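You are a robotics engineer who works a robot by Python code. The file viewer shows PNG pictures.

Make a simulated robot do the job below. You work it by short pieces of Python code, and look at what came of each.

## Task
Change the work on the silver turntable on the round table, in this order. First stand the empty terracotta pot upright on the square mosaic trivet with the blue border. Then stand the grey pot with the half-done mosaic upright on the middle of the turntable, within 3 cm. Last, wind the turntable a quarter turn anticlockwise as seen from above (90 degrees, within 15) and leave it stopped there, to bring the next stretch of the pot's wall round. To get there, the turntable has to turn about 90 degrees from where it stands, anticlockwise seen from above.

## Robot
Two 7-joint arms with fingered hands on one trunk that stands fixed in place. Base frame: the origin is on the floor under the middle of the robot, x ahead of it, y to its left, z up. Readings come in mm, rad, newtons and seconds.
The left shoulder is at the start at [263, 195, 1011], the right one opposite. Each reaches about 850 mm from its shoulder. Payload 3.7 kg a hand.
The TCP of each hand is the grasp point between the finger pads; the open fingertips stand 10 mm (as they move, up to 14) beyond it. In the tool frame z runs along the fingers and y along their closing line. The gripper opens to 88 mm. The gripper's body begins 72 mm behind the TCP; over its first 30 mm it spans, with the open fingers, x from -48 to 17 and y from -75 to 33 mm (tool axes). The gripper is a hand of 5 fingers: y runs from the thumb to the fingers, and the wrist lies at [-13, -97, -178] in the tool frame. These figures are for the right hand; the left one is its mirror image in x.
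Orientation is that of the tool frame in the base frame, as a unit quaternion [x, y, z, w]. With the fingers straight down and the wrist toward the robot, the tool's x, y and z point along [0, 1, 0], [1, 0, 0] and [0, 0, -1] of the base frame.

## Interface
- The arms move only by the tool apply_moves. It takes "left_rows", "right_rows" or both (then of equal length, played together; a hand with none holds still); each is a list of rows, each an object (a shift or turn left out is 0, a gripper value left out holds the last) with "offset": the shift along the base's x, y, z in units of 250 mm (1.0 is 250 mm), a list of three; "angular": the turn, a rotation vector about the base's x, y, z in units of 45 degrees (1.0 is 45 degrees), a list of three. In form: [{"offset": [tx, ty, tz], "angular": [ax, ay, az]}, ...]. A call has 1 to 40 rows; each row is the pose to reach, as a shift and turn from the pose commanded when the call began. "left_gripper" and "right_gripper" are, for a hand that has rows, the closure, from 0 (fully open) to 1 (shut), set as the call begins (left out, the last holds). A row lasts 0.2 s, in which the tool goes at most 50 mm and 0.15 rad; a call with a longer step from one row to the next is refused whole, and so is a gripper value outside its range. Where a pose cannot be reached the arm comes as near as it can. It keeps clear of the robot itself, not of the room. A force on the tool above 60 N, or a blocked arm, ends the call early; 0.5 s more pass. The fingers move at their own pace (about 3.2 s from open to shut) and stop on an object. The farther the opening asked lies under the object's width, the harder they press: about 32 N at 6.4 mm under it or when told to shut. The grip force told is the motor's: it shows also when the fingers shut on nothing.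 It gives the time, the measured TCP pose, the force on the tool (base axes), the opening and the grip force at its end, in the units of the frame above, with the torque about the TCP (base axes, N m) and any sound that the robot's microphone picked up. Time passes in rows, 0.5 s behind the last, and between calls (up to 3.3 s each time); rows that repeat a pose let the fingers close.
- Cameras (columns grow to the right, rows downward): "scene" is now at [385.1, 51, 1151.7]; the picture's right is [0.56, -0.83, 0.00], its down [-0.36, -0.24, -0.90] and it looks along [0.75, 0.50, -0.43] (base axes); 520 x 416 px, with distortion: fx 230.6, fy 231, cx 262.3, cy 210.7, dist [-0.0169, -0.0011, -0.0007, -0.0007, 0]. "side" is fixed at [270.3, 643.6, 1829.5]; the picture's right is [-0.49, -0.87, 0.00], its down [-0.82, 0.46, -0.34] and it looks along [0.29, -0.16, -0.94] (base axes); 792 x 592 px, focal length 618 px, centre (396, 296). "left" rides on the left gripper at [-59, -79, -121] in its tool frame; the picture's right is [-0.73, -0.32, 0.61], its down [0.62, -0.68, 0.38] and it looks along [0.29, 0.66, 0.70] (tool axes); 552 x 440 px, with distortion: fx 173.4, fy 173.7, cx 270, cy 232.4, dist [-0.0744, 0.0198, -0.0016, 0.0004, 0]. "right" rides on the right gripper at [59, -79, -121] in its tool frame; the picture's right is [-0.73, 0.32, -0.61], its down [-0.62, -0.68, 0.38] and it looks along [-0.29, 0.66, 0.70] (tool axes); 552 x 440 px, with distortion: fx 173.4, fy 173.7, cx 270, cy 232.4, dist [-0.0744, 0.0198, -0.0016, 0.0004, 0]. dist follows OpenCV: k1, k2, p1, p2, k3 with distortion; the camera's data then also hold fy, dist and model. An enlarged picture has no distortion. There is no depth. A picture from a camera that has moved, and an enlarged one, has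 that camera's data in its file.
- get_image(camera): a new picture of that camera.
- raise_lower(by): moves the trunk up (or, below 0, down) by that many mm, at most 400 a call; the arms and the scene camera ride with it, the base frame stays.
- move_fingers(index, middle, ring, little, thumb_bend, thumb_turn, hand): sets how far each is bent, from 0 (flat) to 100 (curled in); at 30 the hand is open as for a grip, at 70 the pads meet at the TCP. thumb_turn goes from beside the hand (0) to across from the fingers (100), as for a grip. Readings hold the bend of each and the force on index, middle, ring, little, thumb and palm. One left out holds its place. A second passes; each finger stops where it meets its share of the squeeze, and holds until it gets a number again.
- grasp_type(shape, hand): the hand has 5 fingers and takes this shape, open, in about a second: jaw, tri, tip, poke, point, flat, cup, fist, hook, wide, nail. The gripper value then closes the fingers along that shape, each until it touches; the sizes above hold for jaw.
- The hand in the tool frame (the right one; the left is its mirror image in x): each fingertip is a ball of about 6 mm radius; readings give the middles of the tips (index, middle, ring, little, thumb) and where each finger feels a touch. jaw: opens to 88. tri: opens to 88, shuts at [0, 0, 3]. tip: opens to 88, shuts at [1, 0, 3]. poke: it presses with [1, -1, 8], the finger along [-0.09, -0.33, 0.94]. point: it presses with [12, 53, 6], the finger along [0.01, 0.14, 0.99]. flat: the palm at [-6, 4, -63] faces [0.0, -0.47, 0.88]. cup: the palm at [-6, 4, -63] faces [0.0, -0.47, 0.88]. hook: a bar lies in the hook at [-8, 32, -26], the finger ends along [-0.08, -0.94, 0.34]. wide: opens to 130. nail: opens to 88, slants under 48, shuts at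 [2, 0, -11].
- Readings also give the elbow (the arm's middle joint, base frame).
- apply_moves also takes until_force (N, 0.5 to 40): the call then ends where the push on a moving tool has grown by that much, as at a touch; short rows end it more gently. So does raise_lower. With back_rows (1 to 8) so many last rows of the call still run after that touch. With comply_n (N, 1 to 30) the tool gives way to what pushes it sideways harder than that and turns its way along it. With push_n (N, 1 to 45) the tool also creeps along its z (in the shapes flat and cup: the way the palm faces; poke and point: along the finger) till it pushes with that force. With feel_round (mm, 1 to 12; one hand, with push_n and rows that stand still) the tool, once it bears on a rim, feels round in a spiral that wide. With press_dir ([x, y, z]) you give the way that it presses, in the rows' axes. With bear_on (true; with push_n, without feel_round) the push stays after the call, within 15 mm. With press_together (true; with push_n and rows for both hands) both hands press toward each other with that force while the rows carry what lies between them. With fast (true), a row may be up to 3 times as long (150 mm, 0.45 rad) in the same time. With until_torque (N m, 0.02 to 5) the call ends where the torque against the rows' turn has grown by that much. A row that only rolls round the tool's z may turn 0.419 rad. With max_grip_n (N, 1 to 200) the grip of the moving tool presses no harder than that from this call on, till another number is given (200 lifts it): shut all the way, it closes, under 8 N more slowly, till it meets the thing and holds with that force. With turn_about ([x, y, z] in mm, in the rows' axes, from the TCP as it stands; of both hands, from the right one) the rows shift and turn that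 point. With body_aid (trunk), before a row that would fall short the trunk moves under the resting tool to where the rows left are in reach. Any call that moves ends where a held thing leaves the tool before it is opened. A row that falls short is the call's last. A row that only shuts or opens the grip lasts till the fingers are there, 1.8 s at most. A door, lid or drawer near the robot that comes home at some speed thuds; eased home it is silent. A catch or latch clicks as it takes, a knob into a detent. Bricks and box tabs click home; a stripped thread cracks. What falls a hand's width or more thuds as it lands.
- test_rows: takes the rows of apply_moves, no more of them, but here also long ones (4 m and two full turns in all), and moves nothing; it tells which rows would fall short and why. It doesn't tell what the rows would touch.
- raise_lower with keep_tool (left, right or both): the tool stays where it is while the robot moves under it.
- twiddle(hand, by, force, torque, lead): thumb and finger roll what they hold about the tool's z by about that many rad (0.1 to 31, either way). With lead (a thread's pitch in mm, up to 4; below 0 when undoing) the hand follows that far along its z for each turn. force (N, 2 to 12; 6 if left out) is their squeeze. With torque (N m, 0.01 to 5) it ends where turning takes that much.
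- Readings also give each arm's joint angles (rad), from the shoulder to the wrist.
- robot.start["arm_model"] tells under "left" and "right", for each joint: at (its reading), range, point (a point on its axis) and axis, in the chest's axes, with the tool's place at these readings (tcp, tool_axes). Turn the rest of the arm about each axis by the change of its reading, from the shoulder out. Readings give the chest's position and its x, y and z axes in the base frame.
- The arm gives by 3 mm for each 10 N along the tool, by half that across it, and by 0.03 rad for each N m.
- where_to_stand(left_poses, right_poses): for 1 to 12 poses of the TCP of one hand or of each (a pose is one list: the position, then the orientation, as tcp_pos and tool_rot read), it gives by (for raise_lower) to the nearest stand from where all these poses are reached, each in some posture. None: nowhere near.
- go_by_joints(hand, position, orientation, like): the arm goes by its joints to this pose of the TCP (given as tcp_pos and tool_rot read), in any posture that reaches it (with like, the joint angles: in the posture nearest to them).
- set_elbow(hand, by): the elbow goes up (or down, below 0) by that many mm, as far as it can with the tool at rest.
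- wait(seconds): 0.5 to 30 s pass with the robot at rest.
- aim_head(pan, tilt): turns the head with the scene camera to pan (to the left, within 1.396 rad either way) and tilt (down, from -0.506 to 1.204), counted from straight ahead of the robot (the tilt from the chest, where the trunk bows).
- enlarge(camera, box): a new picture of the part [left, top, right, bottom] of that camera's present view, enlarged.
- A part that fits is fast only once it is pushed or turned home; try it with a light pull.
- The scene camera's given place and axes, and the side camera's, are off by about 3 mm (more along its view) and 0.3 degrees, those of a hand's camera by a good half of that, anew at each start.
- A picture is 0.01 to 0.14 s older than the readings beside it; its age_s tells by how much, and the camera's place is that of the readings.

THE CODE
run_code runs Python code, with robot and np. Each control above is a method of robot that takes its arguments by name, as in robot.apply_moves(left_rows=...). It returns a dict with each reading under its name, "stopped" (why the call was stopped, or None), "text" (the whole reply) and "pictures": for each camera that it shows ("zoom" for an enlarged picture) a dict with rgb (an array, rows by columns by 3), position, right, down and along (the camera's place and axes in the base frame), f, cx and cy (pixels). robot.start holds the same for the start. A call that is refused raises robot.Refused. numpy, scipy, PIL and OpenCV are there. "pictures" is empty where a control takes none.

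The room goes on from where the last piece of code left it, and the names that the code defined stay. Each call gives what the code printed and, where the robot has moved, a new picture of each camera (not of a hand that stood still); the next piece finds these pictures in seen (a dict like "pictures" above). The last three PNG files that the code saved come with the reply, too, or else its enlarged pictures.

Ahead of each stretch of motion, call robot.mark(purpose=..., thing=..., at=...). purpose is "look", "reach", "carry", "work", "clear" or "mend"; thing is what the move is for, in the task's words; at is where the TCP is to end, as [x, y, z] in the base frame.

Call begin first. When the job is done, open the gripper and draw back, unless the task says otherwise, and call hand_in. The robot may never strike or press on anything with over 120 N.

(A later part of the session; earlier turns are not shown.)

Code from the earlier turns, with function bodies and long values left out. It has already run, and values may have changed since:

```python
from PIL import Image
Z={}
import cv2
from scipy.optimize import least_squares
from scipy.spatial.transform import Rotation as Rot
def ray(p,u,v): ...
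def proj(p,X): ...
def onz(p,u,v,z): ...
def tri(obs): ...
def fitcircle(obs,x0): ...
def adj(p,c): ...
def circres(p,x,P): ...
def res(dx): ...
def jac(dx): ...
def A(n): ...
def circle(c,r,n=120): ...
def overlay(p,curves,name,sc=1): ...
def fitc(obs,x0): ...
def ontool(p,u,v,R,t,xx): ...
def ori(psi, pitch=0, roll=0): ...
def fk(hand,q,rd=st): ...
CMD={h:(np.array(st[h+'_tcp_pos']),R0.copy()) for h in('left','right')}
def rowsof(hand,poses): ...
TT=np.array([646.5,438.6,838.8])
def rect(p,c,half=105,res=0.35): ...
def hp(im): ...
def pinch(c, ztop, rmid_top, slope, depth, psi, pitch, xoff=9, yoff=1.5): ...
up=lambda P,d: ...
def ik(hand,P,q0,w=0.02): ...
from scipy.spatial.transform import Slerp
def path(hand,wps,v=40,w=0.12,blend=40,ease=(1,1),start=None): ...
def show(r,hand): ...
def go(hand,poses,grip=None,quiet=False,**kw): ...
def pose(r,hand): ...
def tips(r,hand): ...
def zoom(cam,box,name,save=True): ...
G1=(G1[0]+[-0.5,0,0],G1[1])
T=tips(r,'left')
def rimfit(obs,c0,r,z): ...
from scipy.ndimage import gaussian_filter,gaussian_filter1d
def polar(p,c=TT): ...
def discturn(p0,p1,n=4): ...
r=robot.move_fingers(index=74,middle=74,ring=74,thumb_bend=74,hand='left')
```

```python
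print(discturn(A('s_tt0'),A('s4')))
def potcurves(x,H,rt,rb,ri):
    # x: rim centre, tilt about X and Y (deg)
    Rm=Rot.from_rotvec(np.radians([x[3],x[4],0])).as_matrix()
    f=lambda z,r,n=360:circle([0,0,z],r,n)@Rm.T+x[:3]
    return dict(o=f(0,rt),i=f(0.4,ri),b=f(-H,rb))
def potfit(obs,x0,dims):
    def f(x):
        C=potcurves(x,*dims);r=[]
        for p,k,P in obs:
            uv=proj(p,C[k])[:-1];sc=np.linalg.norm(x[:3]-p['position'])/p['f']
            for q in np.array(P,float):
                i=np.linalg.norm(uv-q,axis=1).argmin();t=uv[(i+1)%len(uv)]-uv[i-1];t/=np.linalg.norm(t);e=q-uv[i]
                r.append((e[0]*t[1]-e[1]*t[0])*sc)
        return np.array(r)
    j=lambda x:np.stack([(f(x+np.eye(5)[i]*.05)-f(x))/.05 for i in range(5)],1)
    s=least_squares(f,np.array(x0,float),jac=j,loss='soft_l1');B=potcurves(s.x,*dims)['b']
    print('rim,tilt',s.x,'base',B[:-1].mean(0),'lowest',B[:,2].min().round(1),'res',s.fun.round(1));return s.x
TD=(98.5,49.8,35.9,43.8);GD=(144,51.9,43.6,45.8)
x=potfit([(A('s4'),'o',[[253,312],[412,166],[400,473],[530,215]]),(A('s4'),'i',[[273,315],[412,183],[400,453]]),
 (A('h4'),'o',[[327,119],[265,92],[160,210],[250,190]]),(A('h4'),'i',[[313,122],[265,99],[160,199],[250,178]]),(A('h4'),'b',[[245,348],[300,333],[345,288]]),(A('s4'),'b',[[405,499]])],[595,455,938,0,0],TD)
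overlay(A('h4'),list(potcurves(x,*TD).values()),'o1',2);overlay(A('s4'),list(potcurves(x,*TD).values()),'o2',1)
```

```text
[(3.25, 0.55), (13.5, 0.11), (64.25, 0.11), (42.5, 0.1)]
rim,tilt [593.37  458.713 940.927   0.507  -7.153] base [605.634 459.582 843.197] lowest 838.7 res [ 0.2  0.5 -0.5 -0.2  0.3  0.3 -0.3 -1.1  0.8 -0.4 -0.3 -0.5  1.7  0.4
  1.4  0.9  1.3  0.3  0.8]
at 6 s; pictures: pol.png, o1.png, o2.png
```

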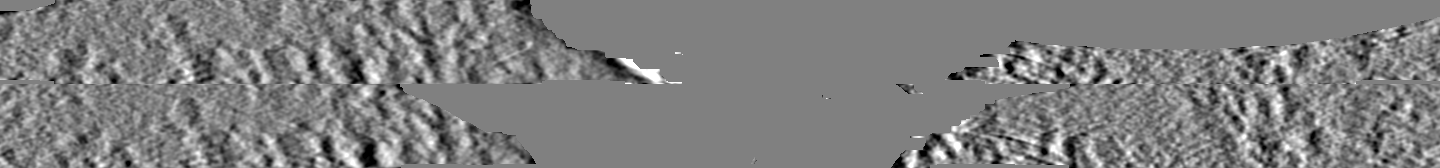

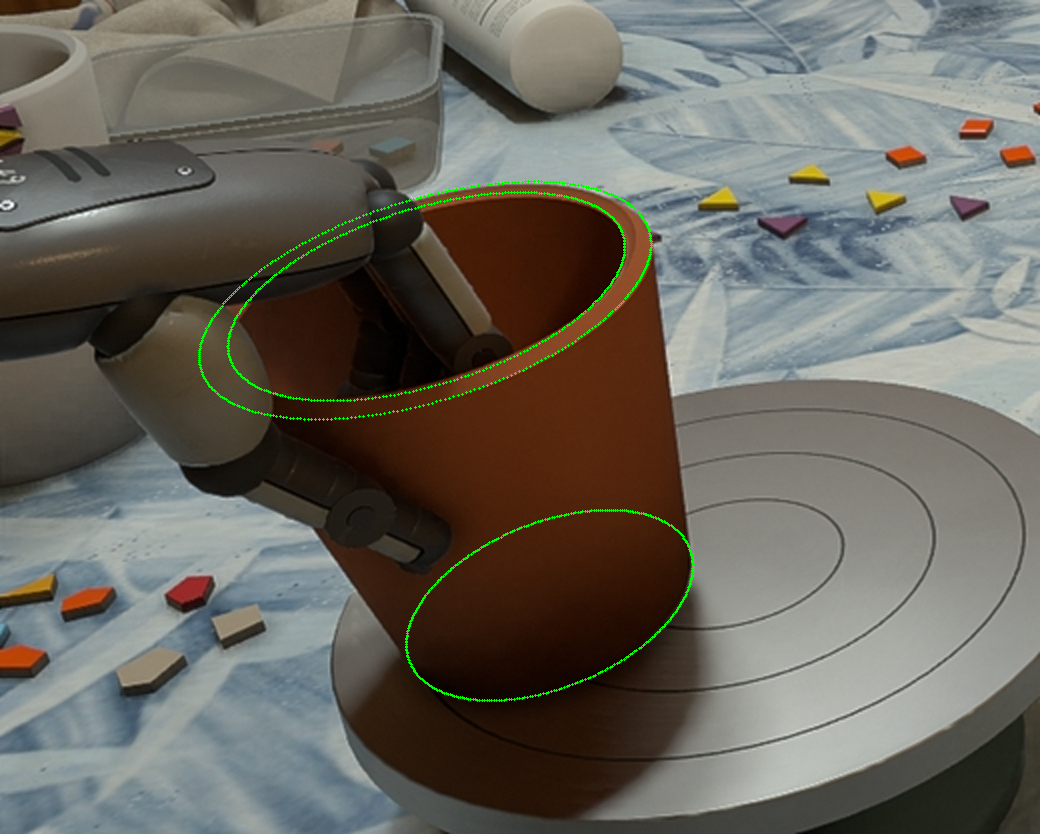

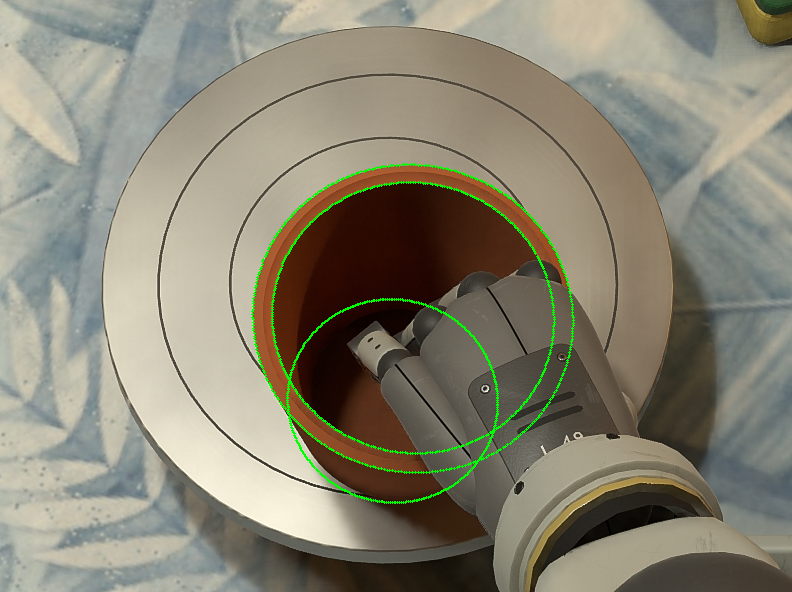

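```python
robot.mark(purpose='carry',thing='empty terracotta pot',at=[390.,718.,842.])
Rl=Rot.from_rotvec(np.radians([-0.5,6.5,0])).as_matrix()@G1[1]
r=go('left',path('left',[(G1[0]+[0,0,35],Rl)],v=12,w=0.05,ease=(1,0)),quiet=True);show(r,'left')
zoom('scene',[100,170,220,280],'h5');zoom('side',[330,196,455,314],'s5');zoom('left',[170,170,370,340],'l5')
```

```text
aim [574.469 436.055 938.   ] err [-0.569  0.945 -0.1  ] [-0.161  0.007 -0.251]
tcp_pos [573.9, 437.0, 937.9]
tool_rot [0.733, 0.671, 0.066, 0.088]
contact_force [-0.5, 0.3, -2.5]
wrist_torque [-0.05, 0.08, 0.04]
grip_width 0.3
finger_force 19.4
bend [70.0, 74.0, 76.0, 59.0, 69.0, 97.0]
finger forces [14.6, 5.1, 1.5, 0.1, 18.8, 0.0]
fingertips [[-2.4, 6.9, 2.2], [9.3, -2.7, -3.6], [21.6, -5.4, -9.0], [36.5, 19.4, -10.1], [-9.4, -5.0, 0.7]]
joint angles [-0.384, 1.152, 1.609, 2.239, 1.552, -1.1, 0.195]
elbow [162.1, 511.4, 973.5]
left_touch [[-5.4, 5.8, 1.5], [6.9, -5.7, -4.0], [20.8, -9.9, -9.6], None, [-5.7, -2.4, 1.7]]
t 7.9 stopped None chest [249.7, 1.2, 1025.4]
at 8 s; pictures: scene, left, side, h5.png, s5.png, l5.png
```

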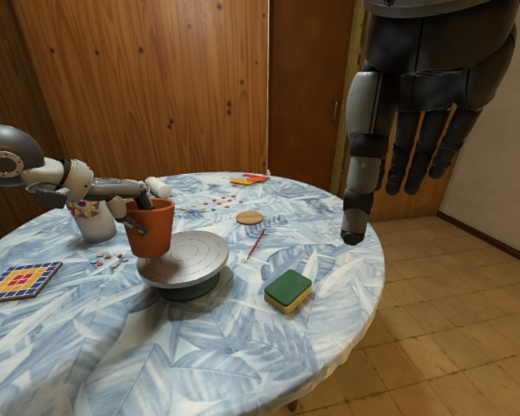

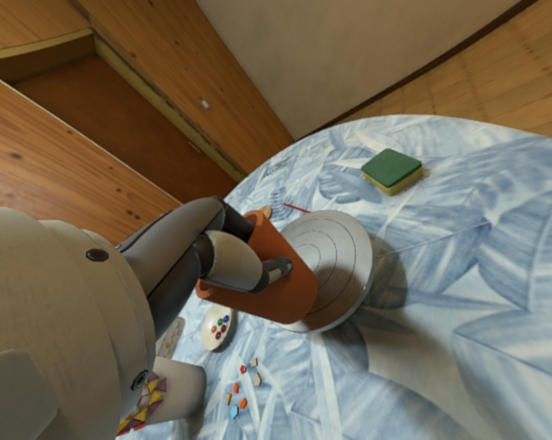

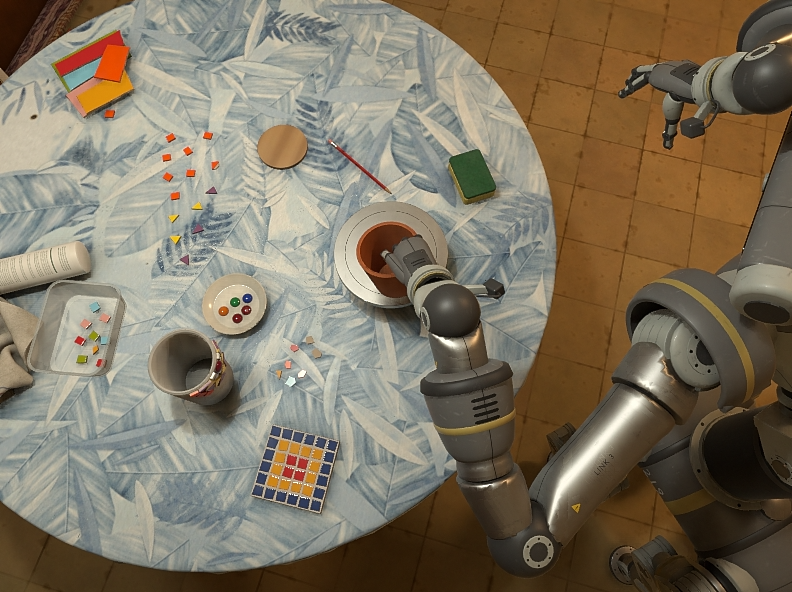

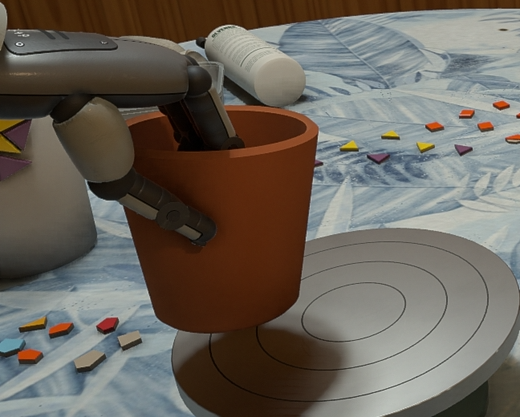

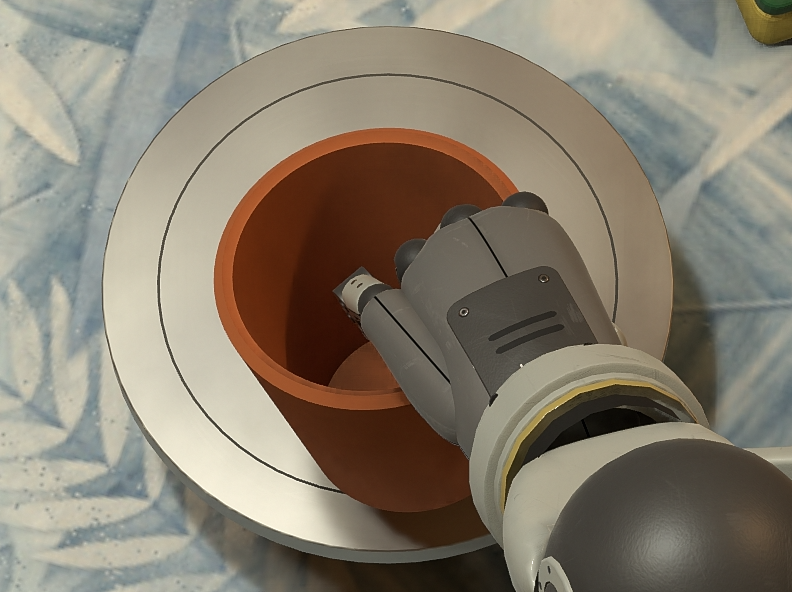

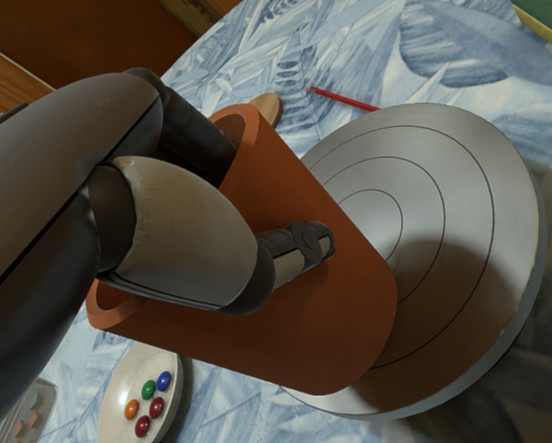

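```python
print(discturn(A('s_tt0'),A('s5')))
x=potfit([(A('s5'),'o',[[214,270],[385,127],[360,409],[480,155]]),(A('s5'),'i',[[233,268],[385,142],[360,391]]),
 (A('h5'),'o',[[319,128],[250,106],[190,160]]),(A('h5'),'i',[[307,127],[200,151]]),(A('h5'),'b',[[205,333],[260,323],[298,295],[165,322]]),(A('s5'),'b',[[405,512],[350,498]]),
 (Z['l5'],'b',[[397,300],[318,394],[375,360]]),(Z['l5'],'o',[[245,104],[259,125],[87,310],[103,329]])],[603,460,970,0,5],TD)
overlay(A('h5'),list(potcurves(x,*TD).values()),'o1',2);overlay(Z['l5'],list(potcurves(x,*TD).values()),'o2',2)
```

```text
[(4.75, 0.56), (77.0, 0.11), (-129.5, 0.11), (15.0, 0.11)]
rim,tilt [603.798 465.924 967.425  -1.7     8.472] base [589.288 463.013 870.043] lowest 864.6 res [ 0.3  0.3  0.7  0.5  0.2  0.   0.5  0.1  0.4 -0.6  0.1  1.8  0.1  1.4
  2.8  0.5  0.3  0.7 -0.2  0.3  0.1  1.3 -0.6  1.5 -0.5]
at 8 s; pictures: pol.png, o1.png, o2.png
```

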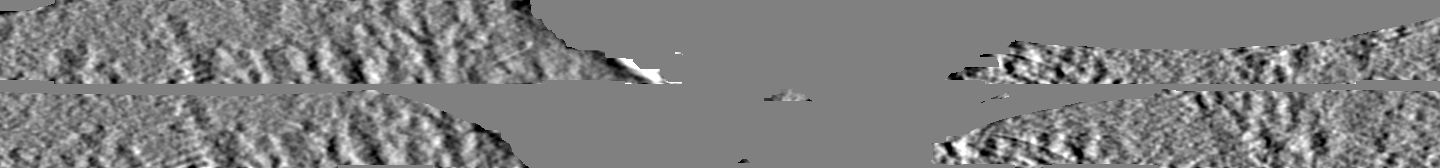

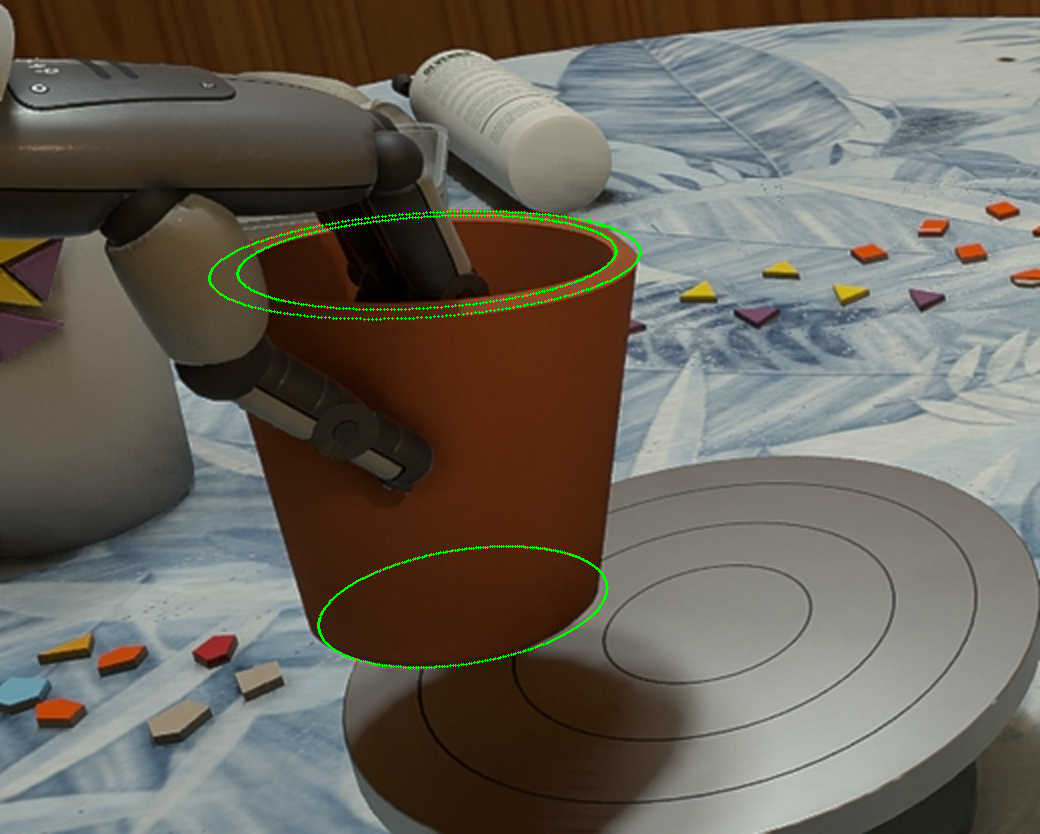

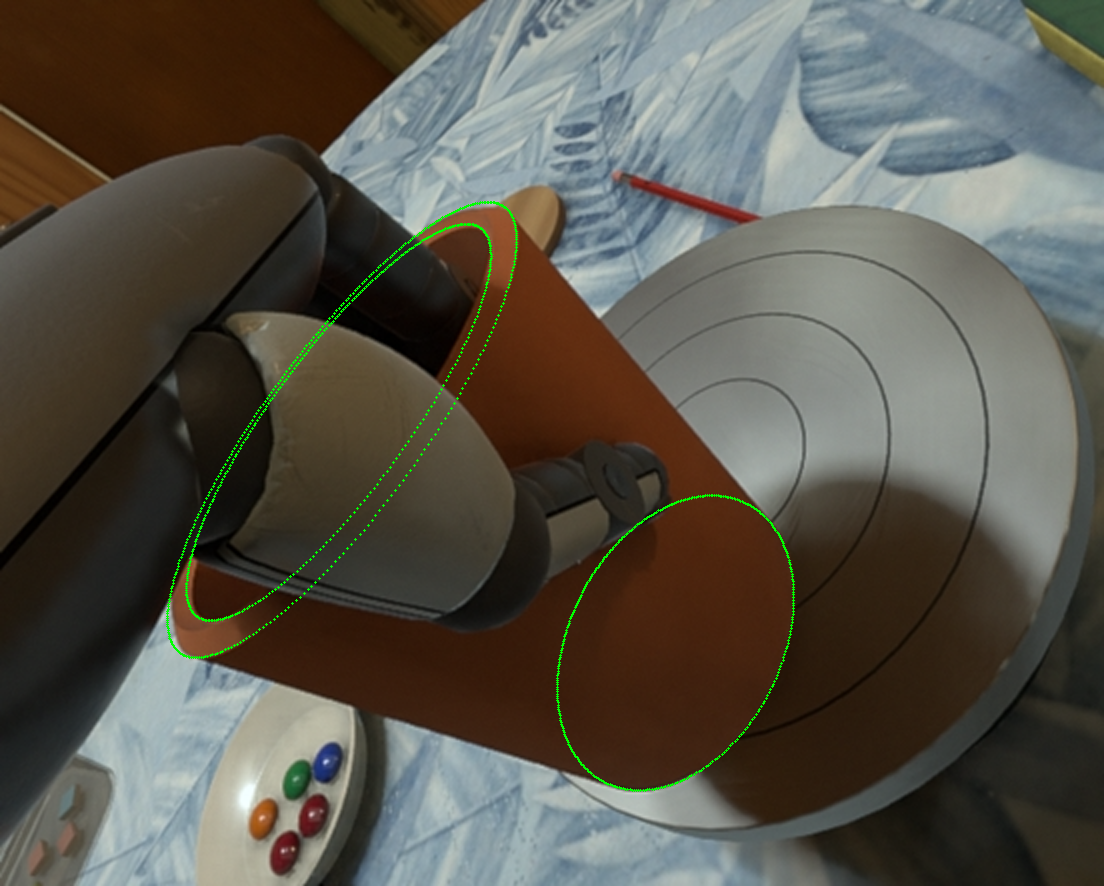

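```python
def placepose(r,hand,x,H,base,yaw):
    t,R=pose(r,hand);Rm=Rot.from_rotvec(np.radians([x[3],x[4],0])).as_matrix()
    b=x[:3]+Rm@np.array([0,0,-H]);Q=Rot.from_euler('z',yaw,degrees=True).as_matrix()@Rm.T
    return np.array(base)-Q@(b-t),Q@R
TRV=np.array([410.2,751.1,775.3])
D1=placepose(r,'left',x,98.5,TRV,22);print(D1)
p0,Rc=CMD['left']
mid=(p0+(D1[0]-p0)*[0.4,0.4,0]+[0,0,3],Slerp([0,1],Rot.from_matrix([Rc,D1[1]]))(0.45).as_matrix())
pp=path('left',[mid,(D1[0]+[8,-12,45],D1[1]),up(D1,18)],v=30,blend=35)
print(len(pp),robot.test_rows(left_rows=rowsof('left',pp))['text'])
robot.mark(purpose='carry',thing='empty terracotta pot',at=[float(a) for a in D1[0]])
r=go('left',pp,quiet=True);show(r,'left')
zoom('scene',[0,190,110,310],'h6');zoom('side',[225,385,365,525],'s6');zoom('left',[170,180,390,360],'l6')
```

```text
(array([397.352, 715.739, 839.351]), array([[-0.289,  0.897,  0.335],
       [ 0.957,  0.263,  0.122],
       [ 0.022,  0.356, -0.934]]))
15 every row is in reach
left fingertips at the last pose, as now bent (base frame): [[405.0, 717.0, 858.0], [391.0, 724.0, 859.0], [383.0, 734.0, 864.0], [401.0, 755.0, 874.0], [395.0, 707.0, 854.0]]
aim [397.352 715.739 857.351] err [-0.252  2.561 -0.251] [0.09  0.268 0.061]
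tcp_pos [397.1, 718.3, 857.1]
tool_rot [0.588, 0.789, 0.151, 0.097]
contact_force [0.8, 0.2, -2.9]
wrist_torque [-0.12, 0.06, 0.0]
grip_width 0.3
finger_force 18.6
bend [71.0, 74.0, 74.0, 59.0, 70.0, 97.0]
finger forces [13.7, 4.8, 0.0, 0.0, 19.2, 0.0]
fingertips [[-2.1, 5.6, 2.1], [7.7, -0.8, -1.5], [22.1, -2.0, -5.4], [36.5, 19.4, -10.1], [-8.9, -5.2, 1.7]]
joint angles [-0.202, 0.754, 1.538, 1.611, 1.682, -1.051, -0.611]
elbow [74.6, 444.9, 894.8]
left_touch [[-2.6, 4.7, 0.7], [7.0, -3.0, -3.1], None, None, [-6.5, -3.6, 1.9]]
t 11.3 stopped None chest [248.2, -0.0, 1027.4]
at 11 s; pictures: scene, left, side, h6.png, s6.png, l6.png
```

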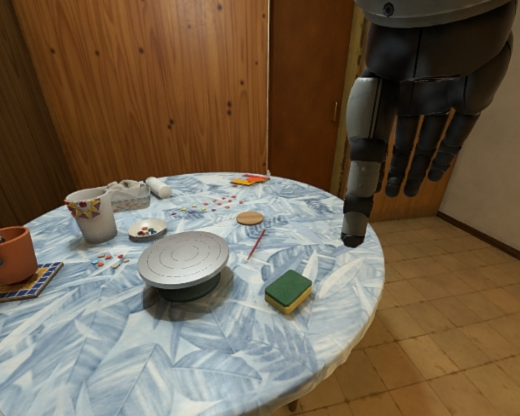

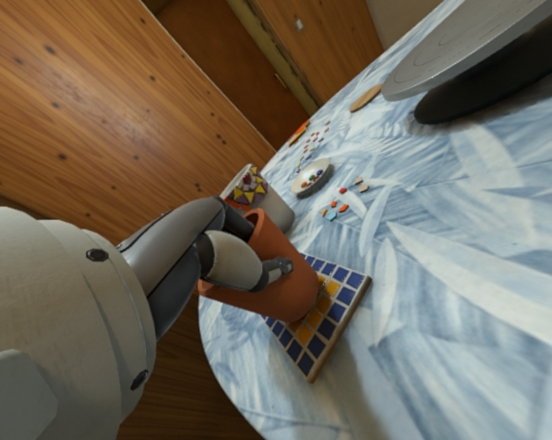

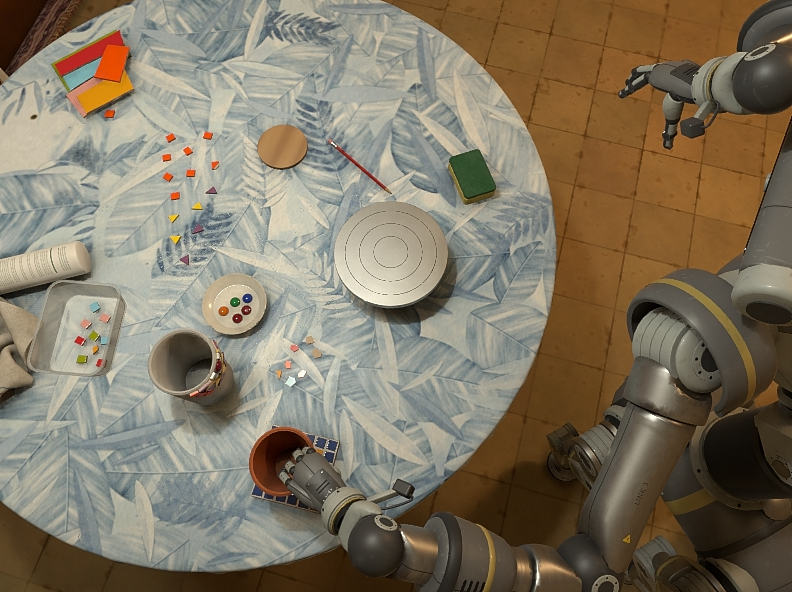

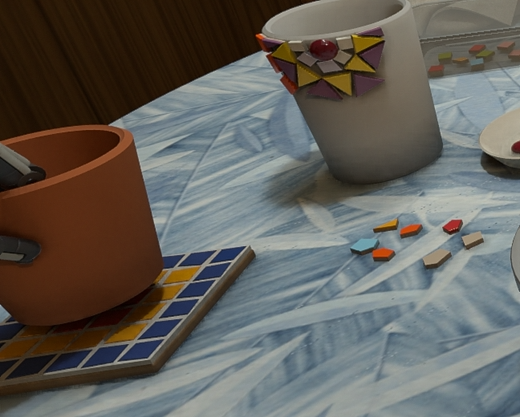

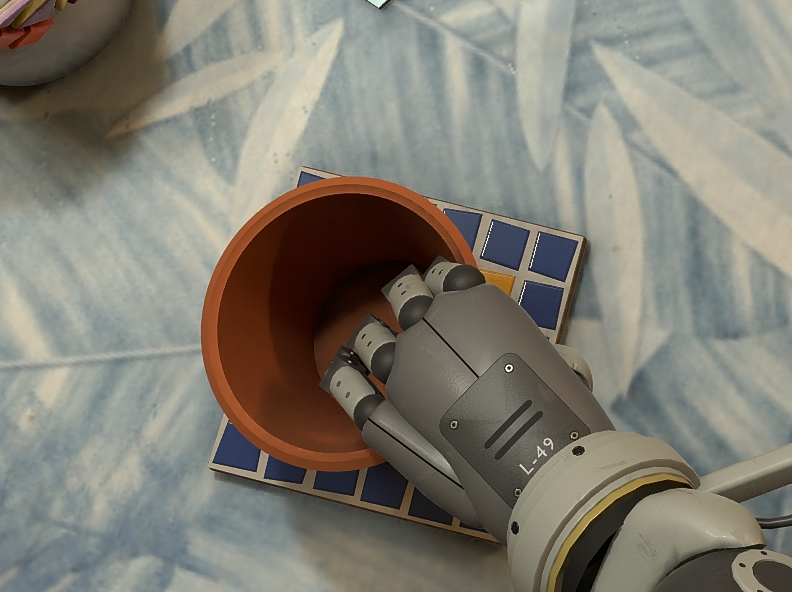

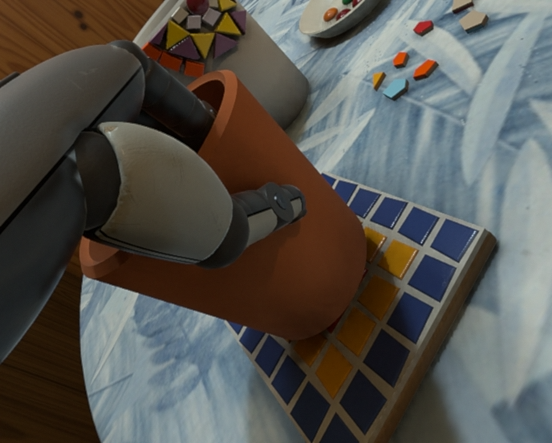

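```python
x=potfit([(A('s6'),'o',[[201,338],[355,177],[335,471],[245,222],[440,210],[240,432]]),(A('s6'),'i',[[218,336],[355,193],[335,453]]),
 (A('h6'),'o',[[134,138],[95,125]]),(A('h6'),'i',[[121,138],[50,179]]),(A('h6'),'b',[[45,326],[110,309],[163,268]]),
 (Z['l6'],'b',[[367,245],[295,339],[345,305]]),(Z['l6'],'o',[[224,70],[237,90],[80,258],[95,279]])],[412,755,890,0,2],TD)
overlay(Z['l6'],list(potcurves(x,*TD).values())+[np.linspace([492.6,753.3,775],[413,668.3,775],30),np.linspace([328.1,748.5,775],[413,668.3,775],30)],'o2',2)
print(tri([(Z['l6'],484,229),(A('s6'),585,237)]))
zoom('side',[330,196,455,314],'s_empty',False);print(discturn(A('s_tt0'),A('s_empty')))
```

```text
rim,tilt [412.65  751.415 892.293  -0.548   1.535] base [410.011 750.472 793.832] lowest 792.8 res [ 0.  -0.1  0.6 -0.8  0.3  0.3  0.  -0.5  0.4 -0.  -0.1  0.2  1.3  1.
  0.4  1.1 -1.2  0.1  0.1  2.7 -1.9  3.1 -4.9]
(array([413.296, 668.481, 771.534]), [0.8, 0.8])
[(4.75, 0.55), (-5.0, 0.1), (103.0, 0.1), (64.75, 0.08)]
at 11 s; pictures: o2.png, pol.png
```

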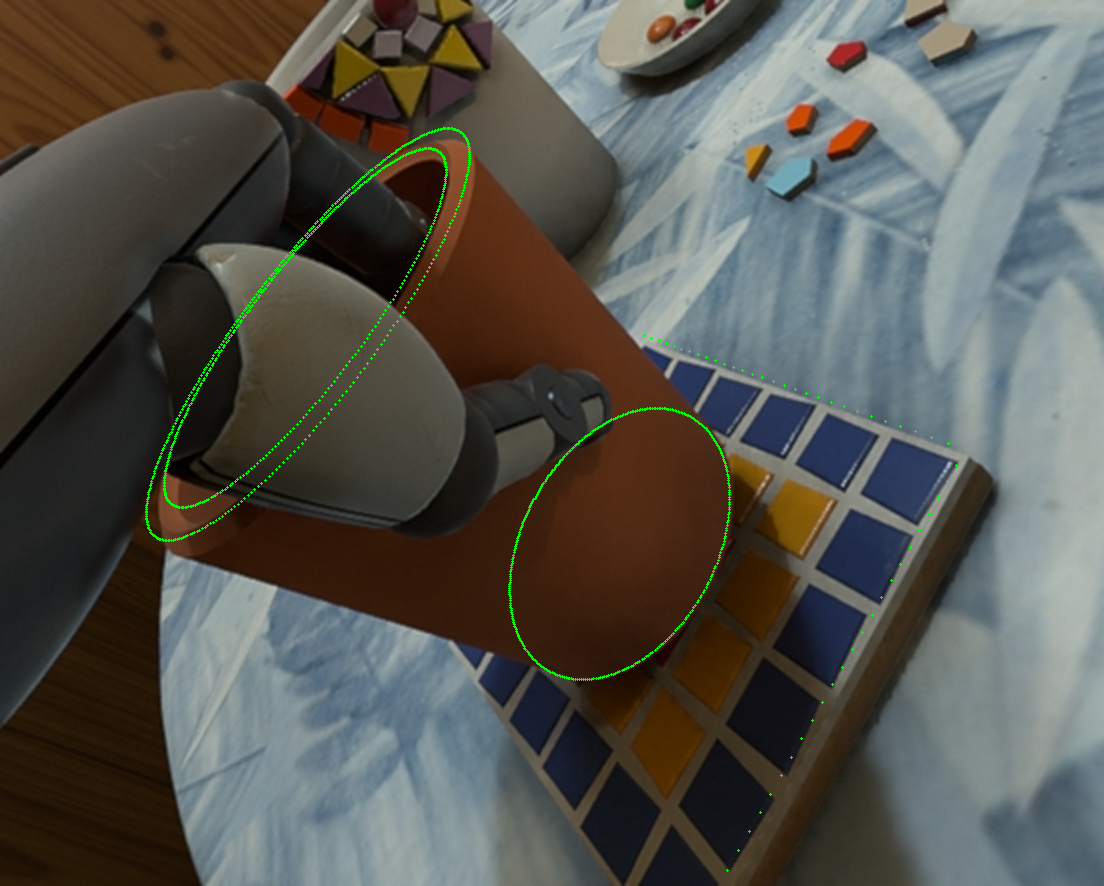

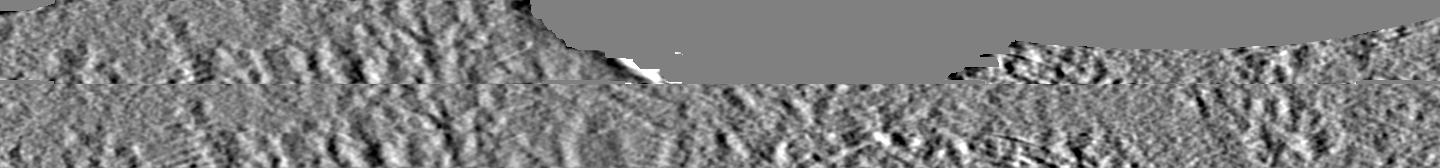

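```python
P=CMD['left']
r=go('left',[up(P,-d) for d in (5,10,14,17,19,21,23,25)],quiet=True,until_force=3.5);show(r,'left')
print(tips(r,'left'))
```

```text
aim [397.352 715.739 832.351] err [-0.652  0.761  5.949] [ 0.282 -0.042  0.168]
tcp_pos [396.7, 716.5, 838.3]
tool_rot [0.587, 0.789, 0.154, 0.098]
contact_force [0.3, 0.1, -2.9]
wrist_torque [-0.05, 0.04, -0.02]
grip_width 0.3
finger_force 18.9
bend [71.0, 74.0, 74.0, 59.0, 70.0, 97.0]
finger forces [14.6, 4.5, 0.0, 0.0, 18.7, 0.0]
fingertips [[-2.1, 5.6, 2.1], [7.7, -0.8, -1.5], [22.1, -2.0, -5.4], [36.5, 19.4, -10.1], [-8.9, -5.2, 1.7]]
joint angles [-0.175, 0.733, 1.492, 1.609, 1.677, -1.023, -0.639]
elbow [75.3, 442.2, 884.6]
left_touch [[-3.3, 4.5, 1.1], [5.6, -4.0, -3.2], None, None, [-5.6, -2.8, 2.2]]
t 13.2 stopped stopped in row 7 (left hand): the force on the tool changed by as much as was asked; the commanded pose now lies on the row's line, as far along as the tool got chest [248.2, -0.1, 1027.4]
[[403.033 716.238 838.289]
 [393.232 723.459 839.615]
 [386.646 736.411 843.202]
 [400.035 755.221 855.625]
 [395.21  706.837 834.619]]
at 13 s; pictures: scene, left, side
```

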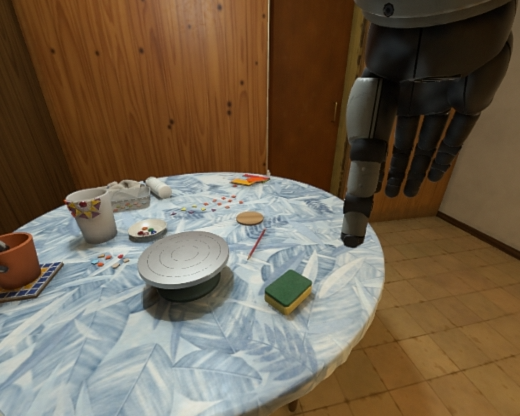

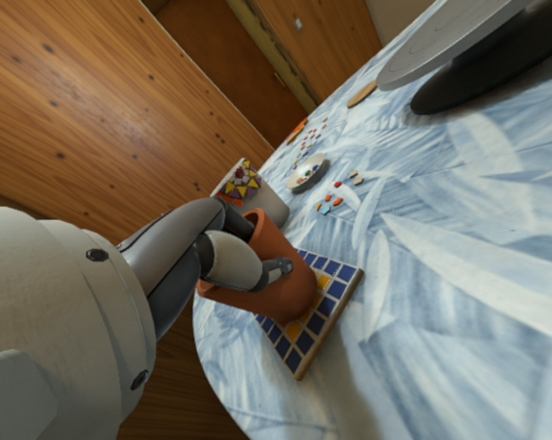

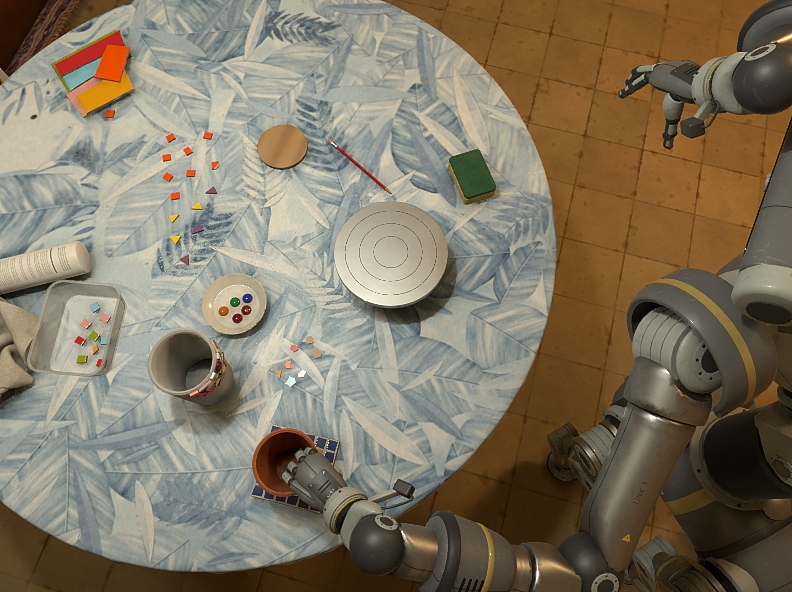

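```python
P=CMD['left'];sh=P[1]@np.array([5,-4,0]);sh[2]=0
robot.mark(purpose='clear',thing='empty terracotta pot',at=[float(a) for a in P[0]+sh+[0,0,75]])
rows=[(P[0]+sh*k+[0,0,-1],P[1]) for k in (0,0,0,0.15,0.35,0.55,0.75,0.9,1)]
r=go('left',rows,grip=0.3,quiet=True);show(r,'left');print(r['left_shape'])
T=tips(r,'left');print(T,np.hypot(T[:,0]-410,T[:,1]-749))
zoom('side',[225,385,365,525],'s7');zoom('left',[170,140,390,360],'l7')
```

```text
aim [391.657 720.225 837.3  ] err [ 0.343 -1.125 -0.2  ] [-0.038 -0.084 -0.175]
tcp_pos [392.0, 719.1, 837.1]
tool_rot [0.588, 0.788, 0.154, 0.099]
contact_force [-0.6, -0.6, -0.3]
wrist_torque [0.0, 0.02, -0.03]
grip_width 59.7
finger_force 0.0
bend [42.0, 42.0, 42.0, 38.0, 43.0, 99.0]
finger forces [0.0, 0.1, 0.0, 0.0, 0.1, 0.1]
fingertips [[-5.1, 36.5, 3.0], [8.6, 35.9, 2.8], [22.7, 37.0, -0.2], [36.0, 41.7, -13.3], [0.7, -36.8, 1.6]]
joint angles [-0.171, 0.731, 1.499, 1.59, 1.686, -1.033, -0.663]
elbow [75.3, 442.2, 884.6]
t 15.4 stopped None chest [248.1, -0.2, 1027.5]
jaw
[[427.19  724.133 847.279]
 [422.625 737.062 847.593]
 [418.523 750.464 851.141]
 [414.475 762.766 865.384]
 [359.364 710.359 822.412]] [30.23  17.375  8.648 14.475 63.696]
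at 15 s; pictures: scene, left, side, s7.png, l7.png
```

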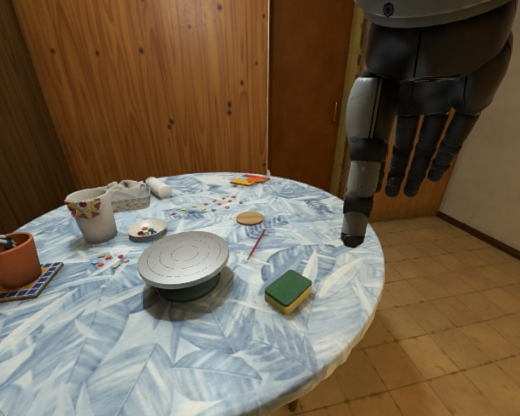

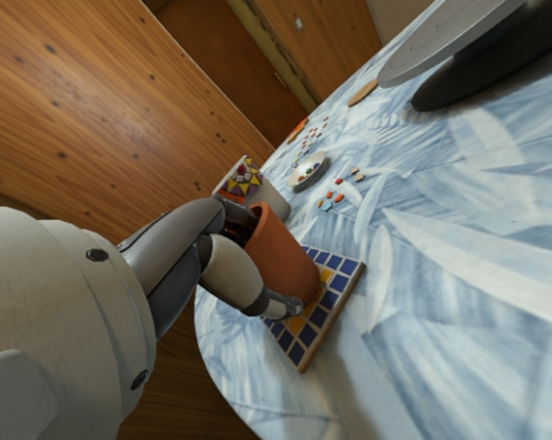

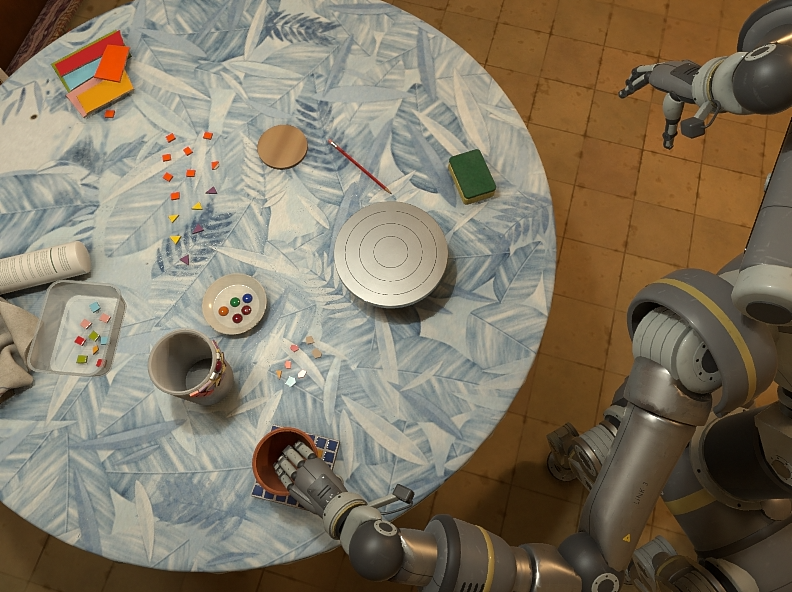

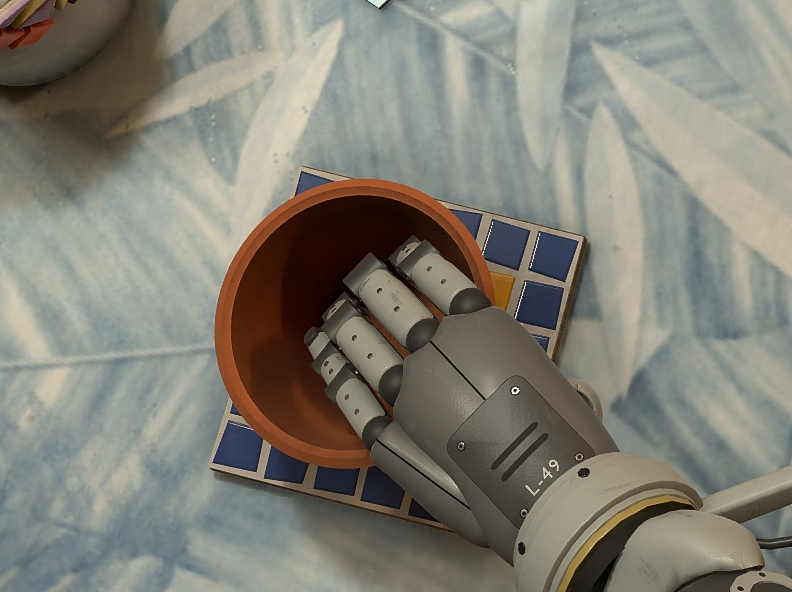

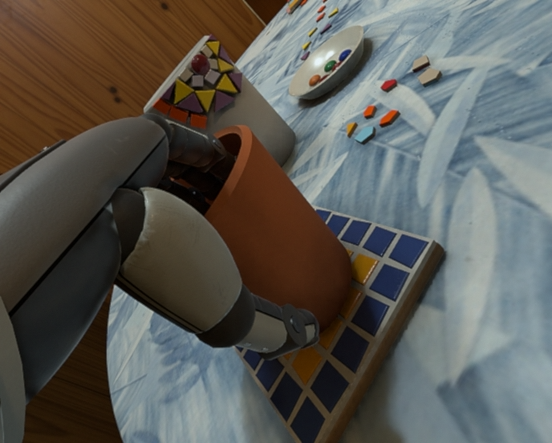

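```python
G2=pinch((617.4,818),909.5,48.8,0.057,33,112,25,xoff=5,yoff=2);print(G2[0])
P=CMD['left']
pp=path('left',[up(P,100),(G2[0]+[-25,-8,85],G2[1]),up(G2,50)],v=40,w=0.14,blend=35)
print(len(pp),[p[0].round() for p in pp])
tr=robot.test_rows(left_rows=rowsof('left',pp+[G2,up(G2,110)]))['text'];print(tr)
assert tr.startswith('every')
robot.mark(purpose='reach',thing='grey pot with the half-done mosaic',at=[float(a) for a in G2[0]])
r=go('left',pp,grip=0.25,quiet=True);show(r,'left');print(tips(r,'left'))
zoom('scene',[45,150,175,255],'h8',False);zoom('side',[125,280,275,430],'s8',False);zoom('left',[170,160,370,340],'l8',False)
cv=[circle([617.4,818,910],51.9),circle([617.4,818,910.3],45.8),circle([617.4,818,766],43.6),tips(r,'left')]
overlay(Z['l8'],cv,'o1',2);overlay(A('h8'),cv,'o2',2);overlay(A('s8'),cv,'o3',1)
```

```text
[638.863 778.225 876.5  ]
18 [array([392., 720., 846.]), array([392., 720., 868.]), array([392., 720., 902.]), array([401., 722., 936.]), array([419., 726., 940.]), array([436., 730., 942.]), array([454., 734., 944.]), array([472., 738., 946.]), array([490., 742., 948.]), array([508., 746., 950.]), array([526., 750., 952.]), array([544., 754., 954.]), array([561., 758., 956.]), array([579., 762., 958.]), array([597., 766., 960.]), array([620., 772., 950.]), array([634., 777., 934.]), array([639., 778., 926.])]
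every row is in reach
left fingertips at the last pose, as now bent (base frame): [[631.0, 813.0, 1000.0], [618.0, 807.0, 999.0], [605.0, 801.0, 1003.0], [594.0, 795.0, 1016.0], [651.0, 748.0, 970.0]]
aim [638.863 778.225 926.5  ] err [-0.063  0.575  1.4  ] [ 0.068  0.012 -0.143]
tcp_pos [638.8, 778.8, 927.9]
tool_rot [-0.185, 0.958, 0.213, -0.041]
contact_force [0.2, 1.4, -0.2]
wrist_torque [-0.01, -0.01, -0.01]
grip_width 64.3
finger_force 0.0
bend [40.0, 40.0, 40.0, 39.0, 41.0, 99.0]
finger forces [0.0, 0.0, 0.1, 0.0, 0.0, 0.0]
fingertips [[-4.8, 38.0, 2.9], [8.9, 39.2, 3.0], [22.9, 39.8, -0.1], [35.7, 40.6, -12.6], [0.8, -40.1, 1.8]]
joint angles [-0.557, 1.932, 1.382, 0.89, 0.543, -1.635, 1.564]
elbow [405.8, 493.6, 1032.1]
t 19.4 stopped None chest [248.9, 0.6, 1025.7]
[[629.98  813.673 941.374]
 [616.844 809.62  941.789]
 [604.137 803.694 944.847]
 [593.956 794.684 956.506]
 [651.3   745.5   909.28 ]]
at 19 s; pictures: scene, left, side, o1.png, o2.png, o3.png
```

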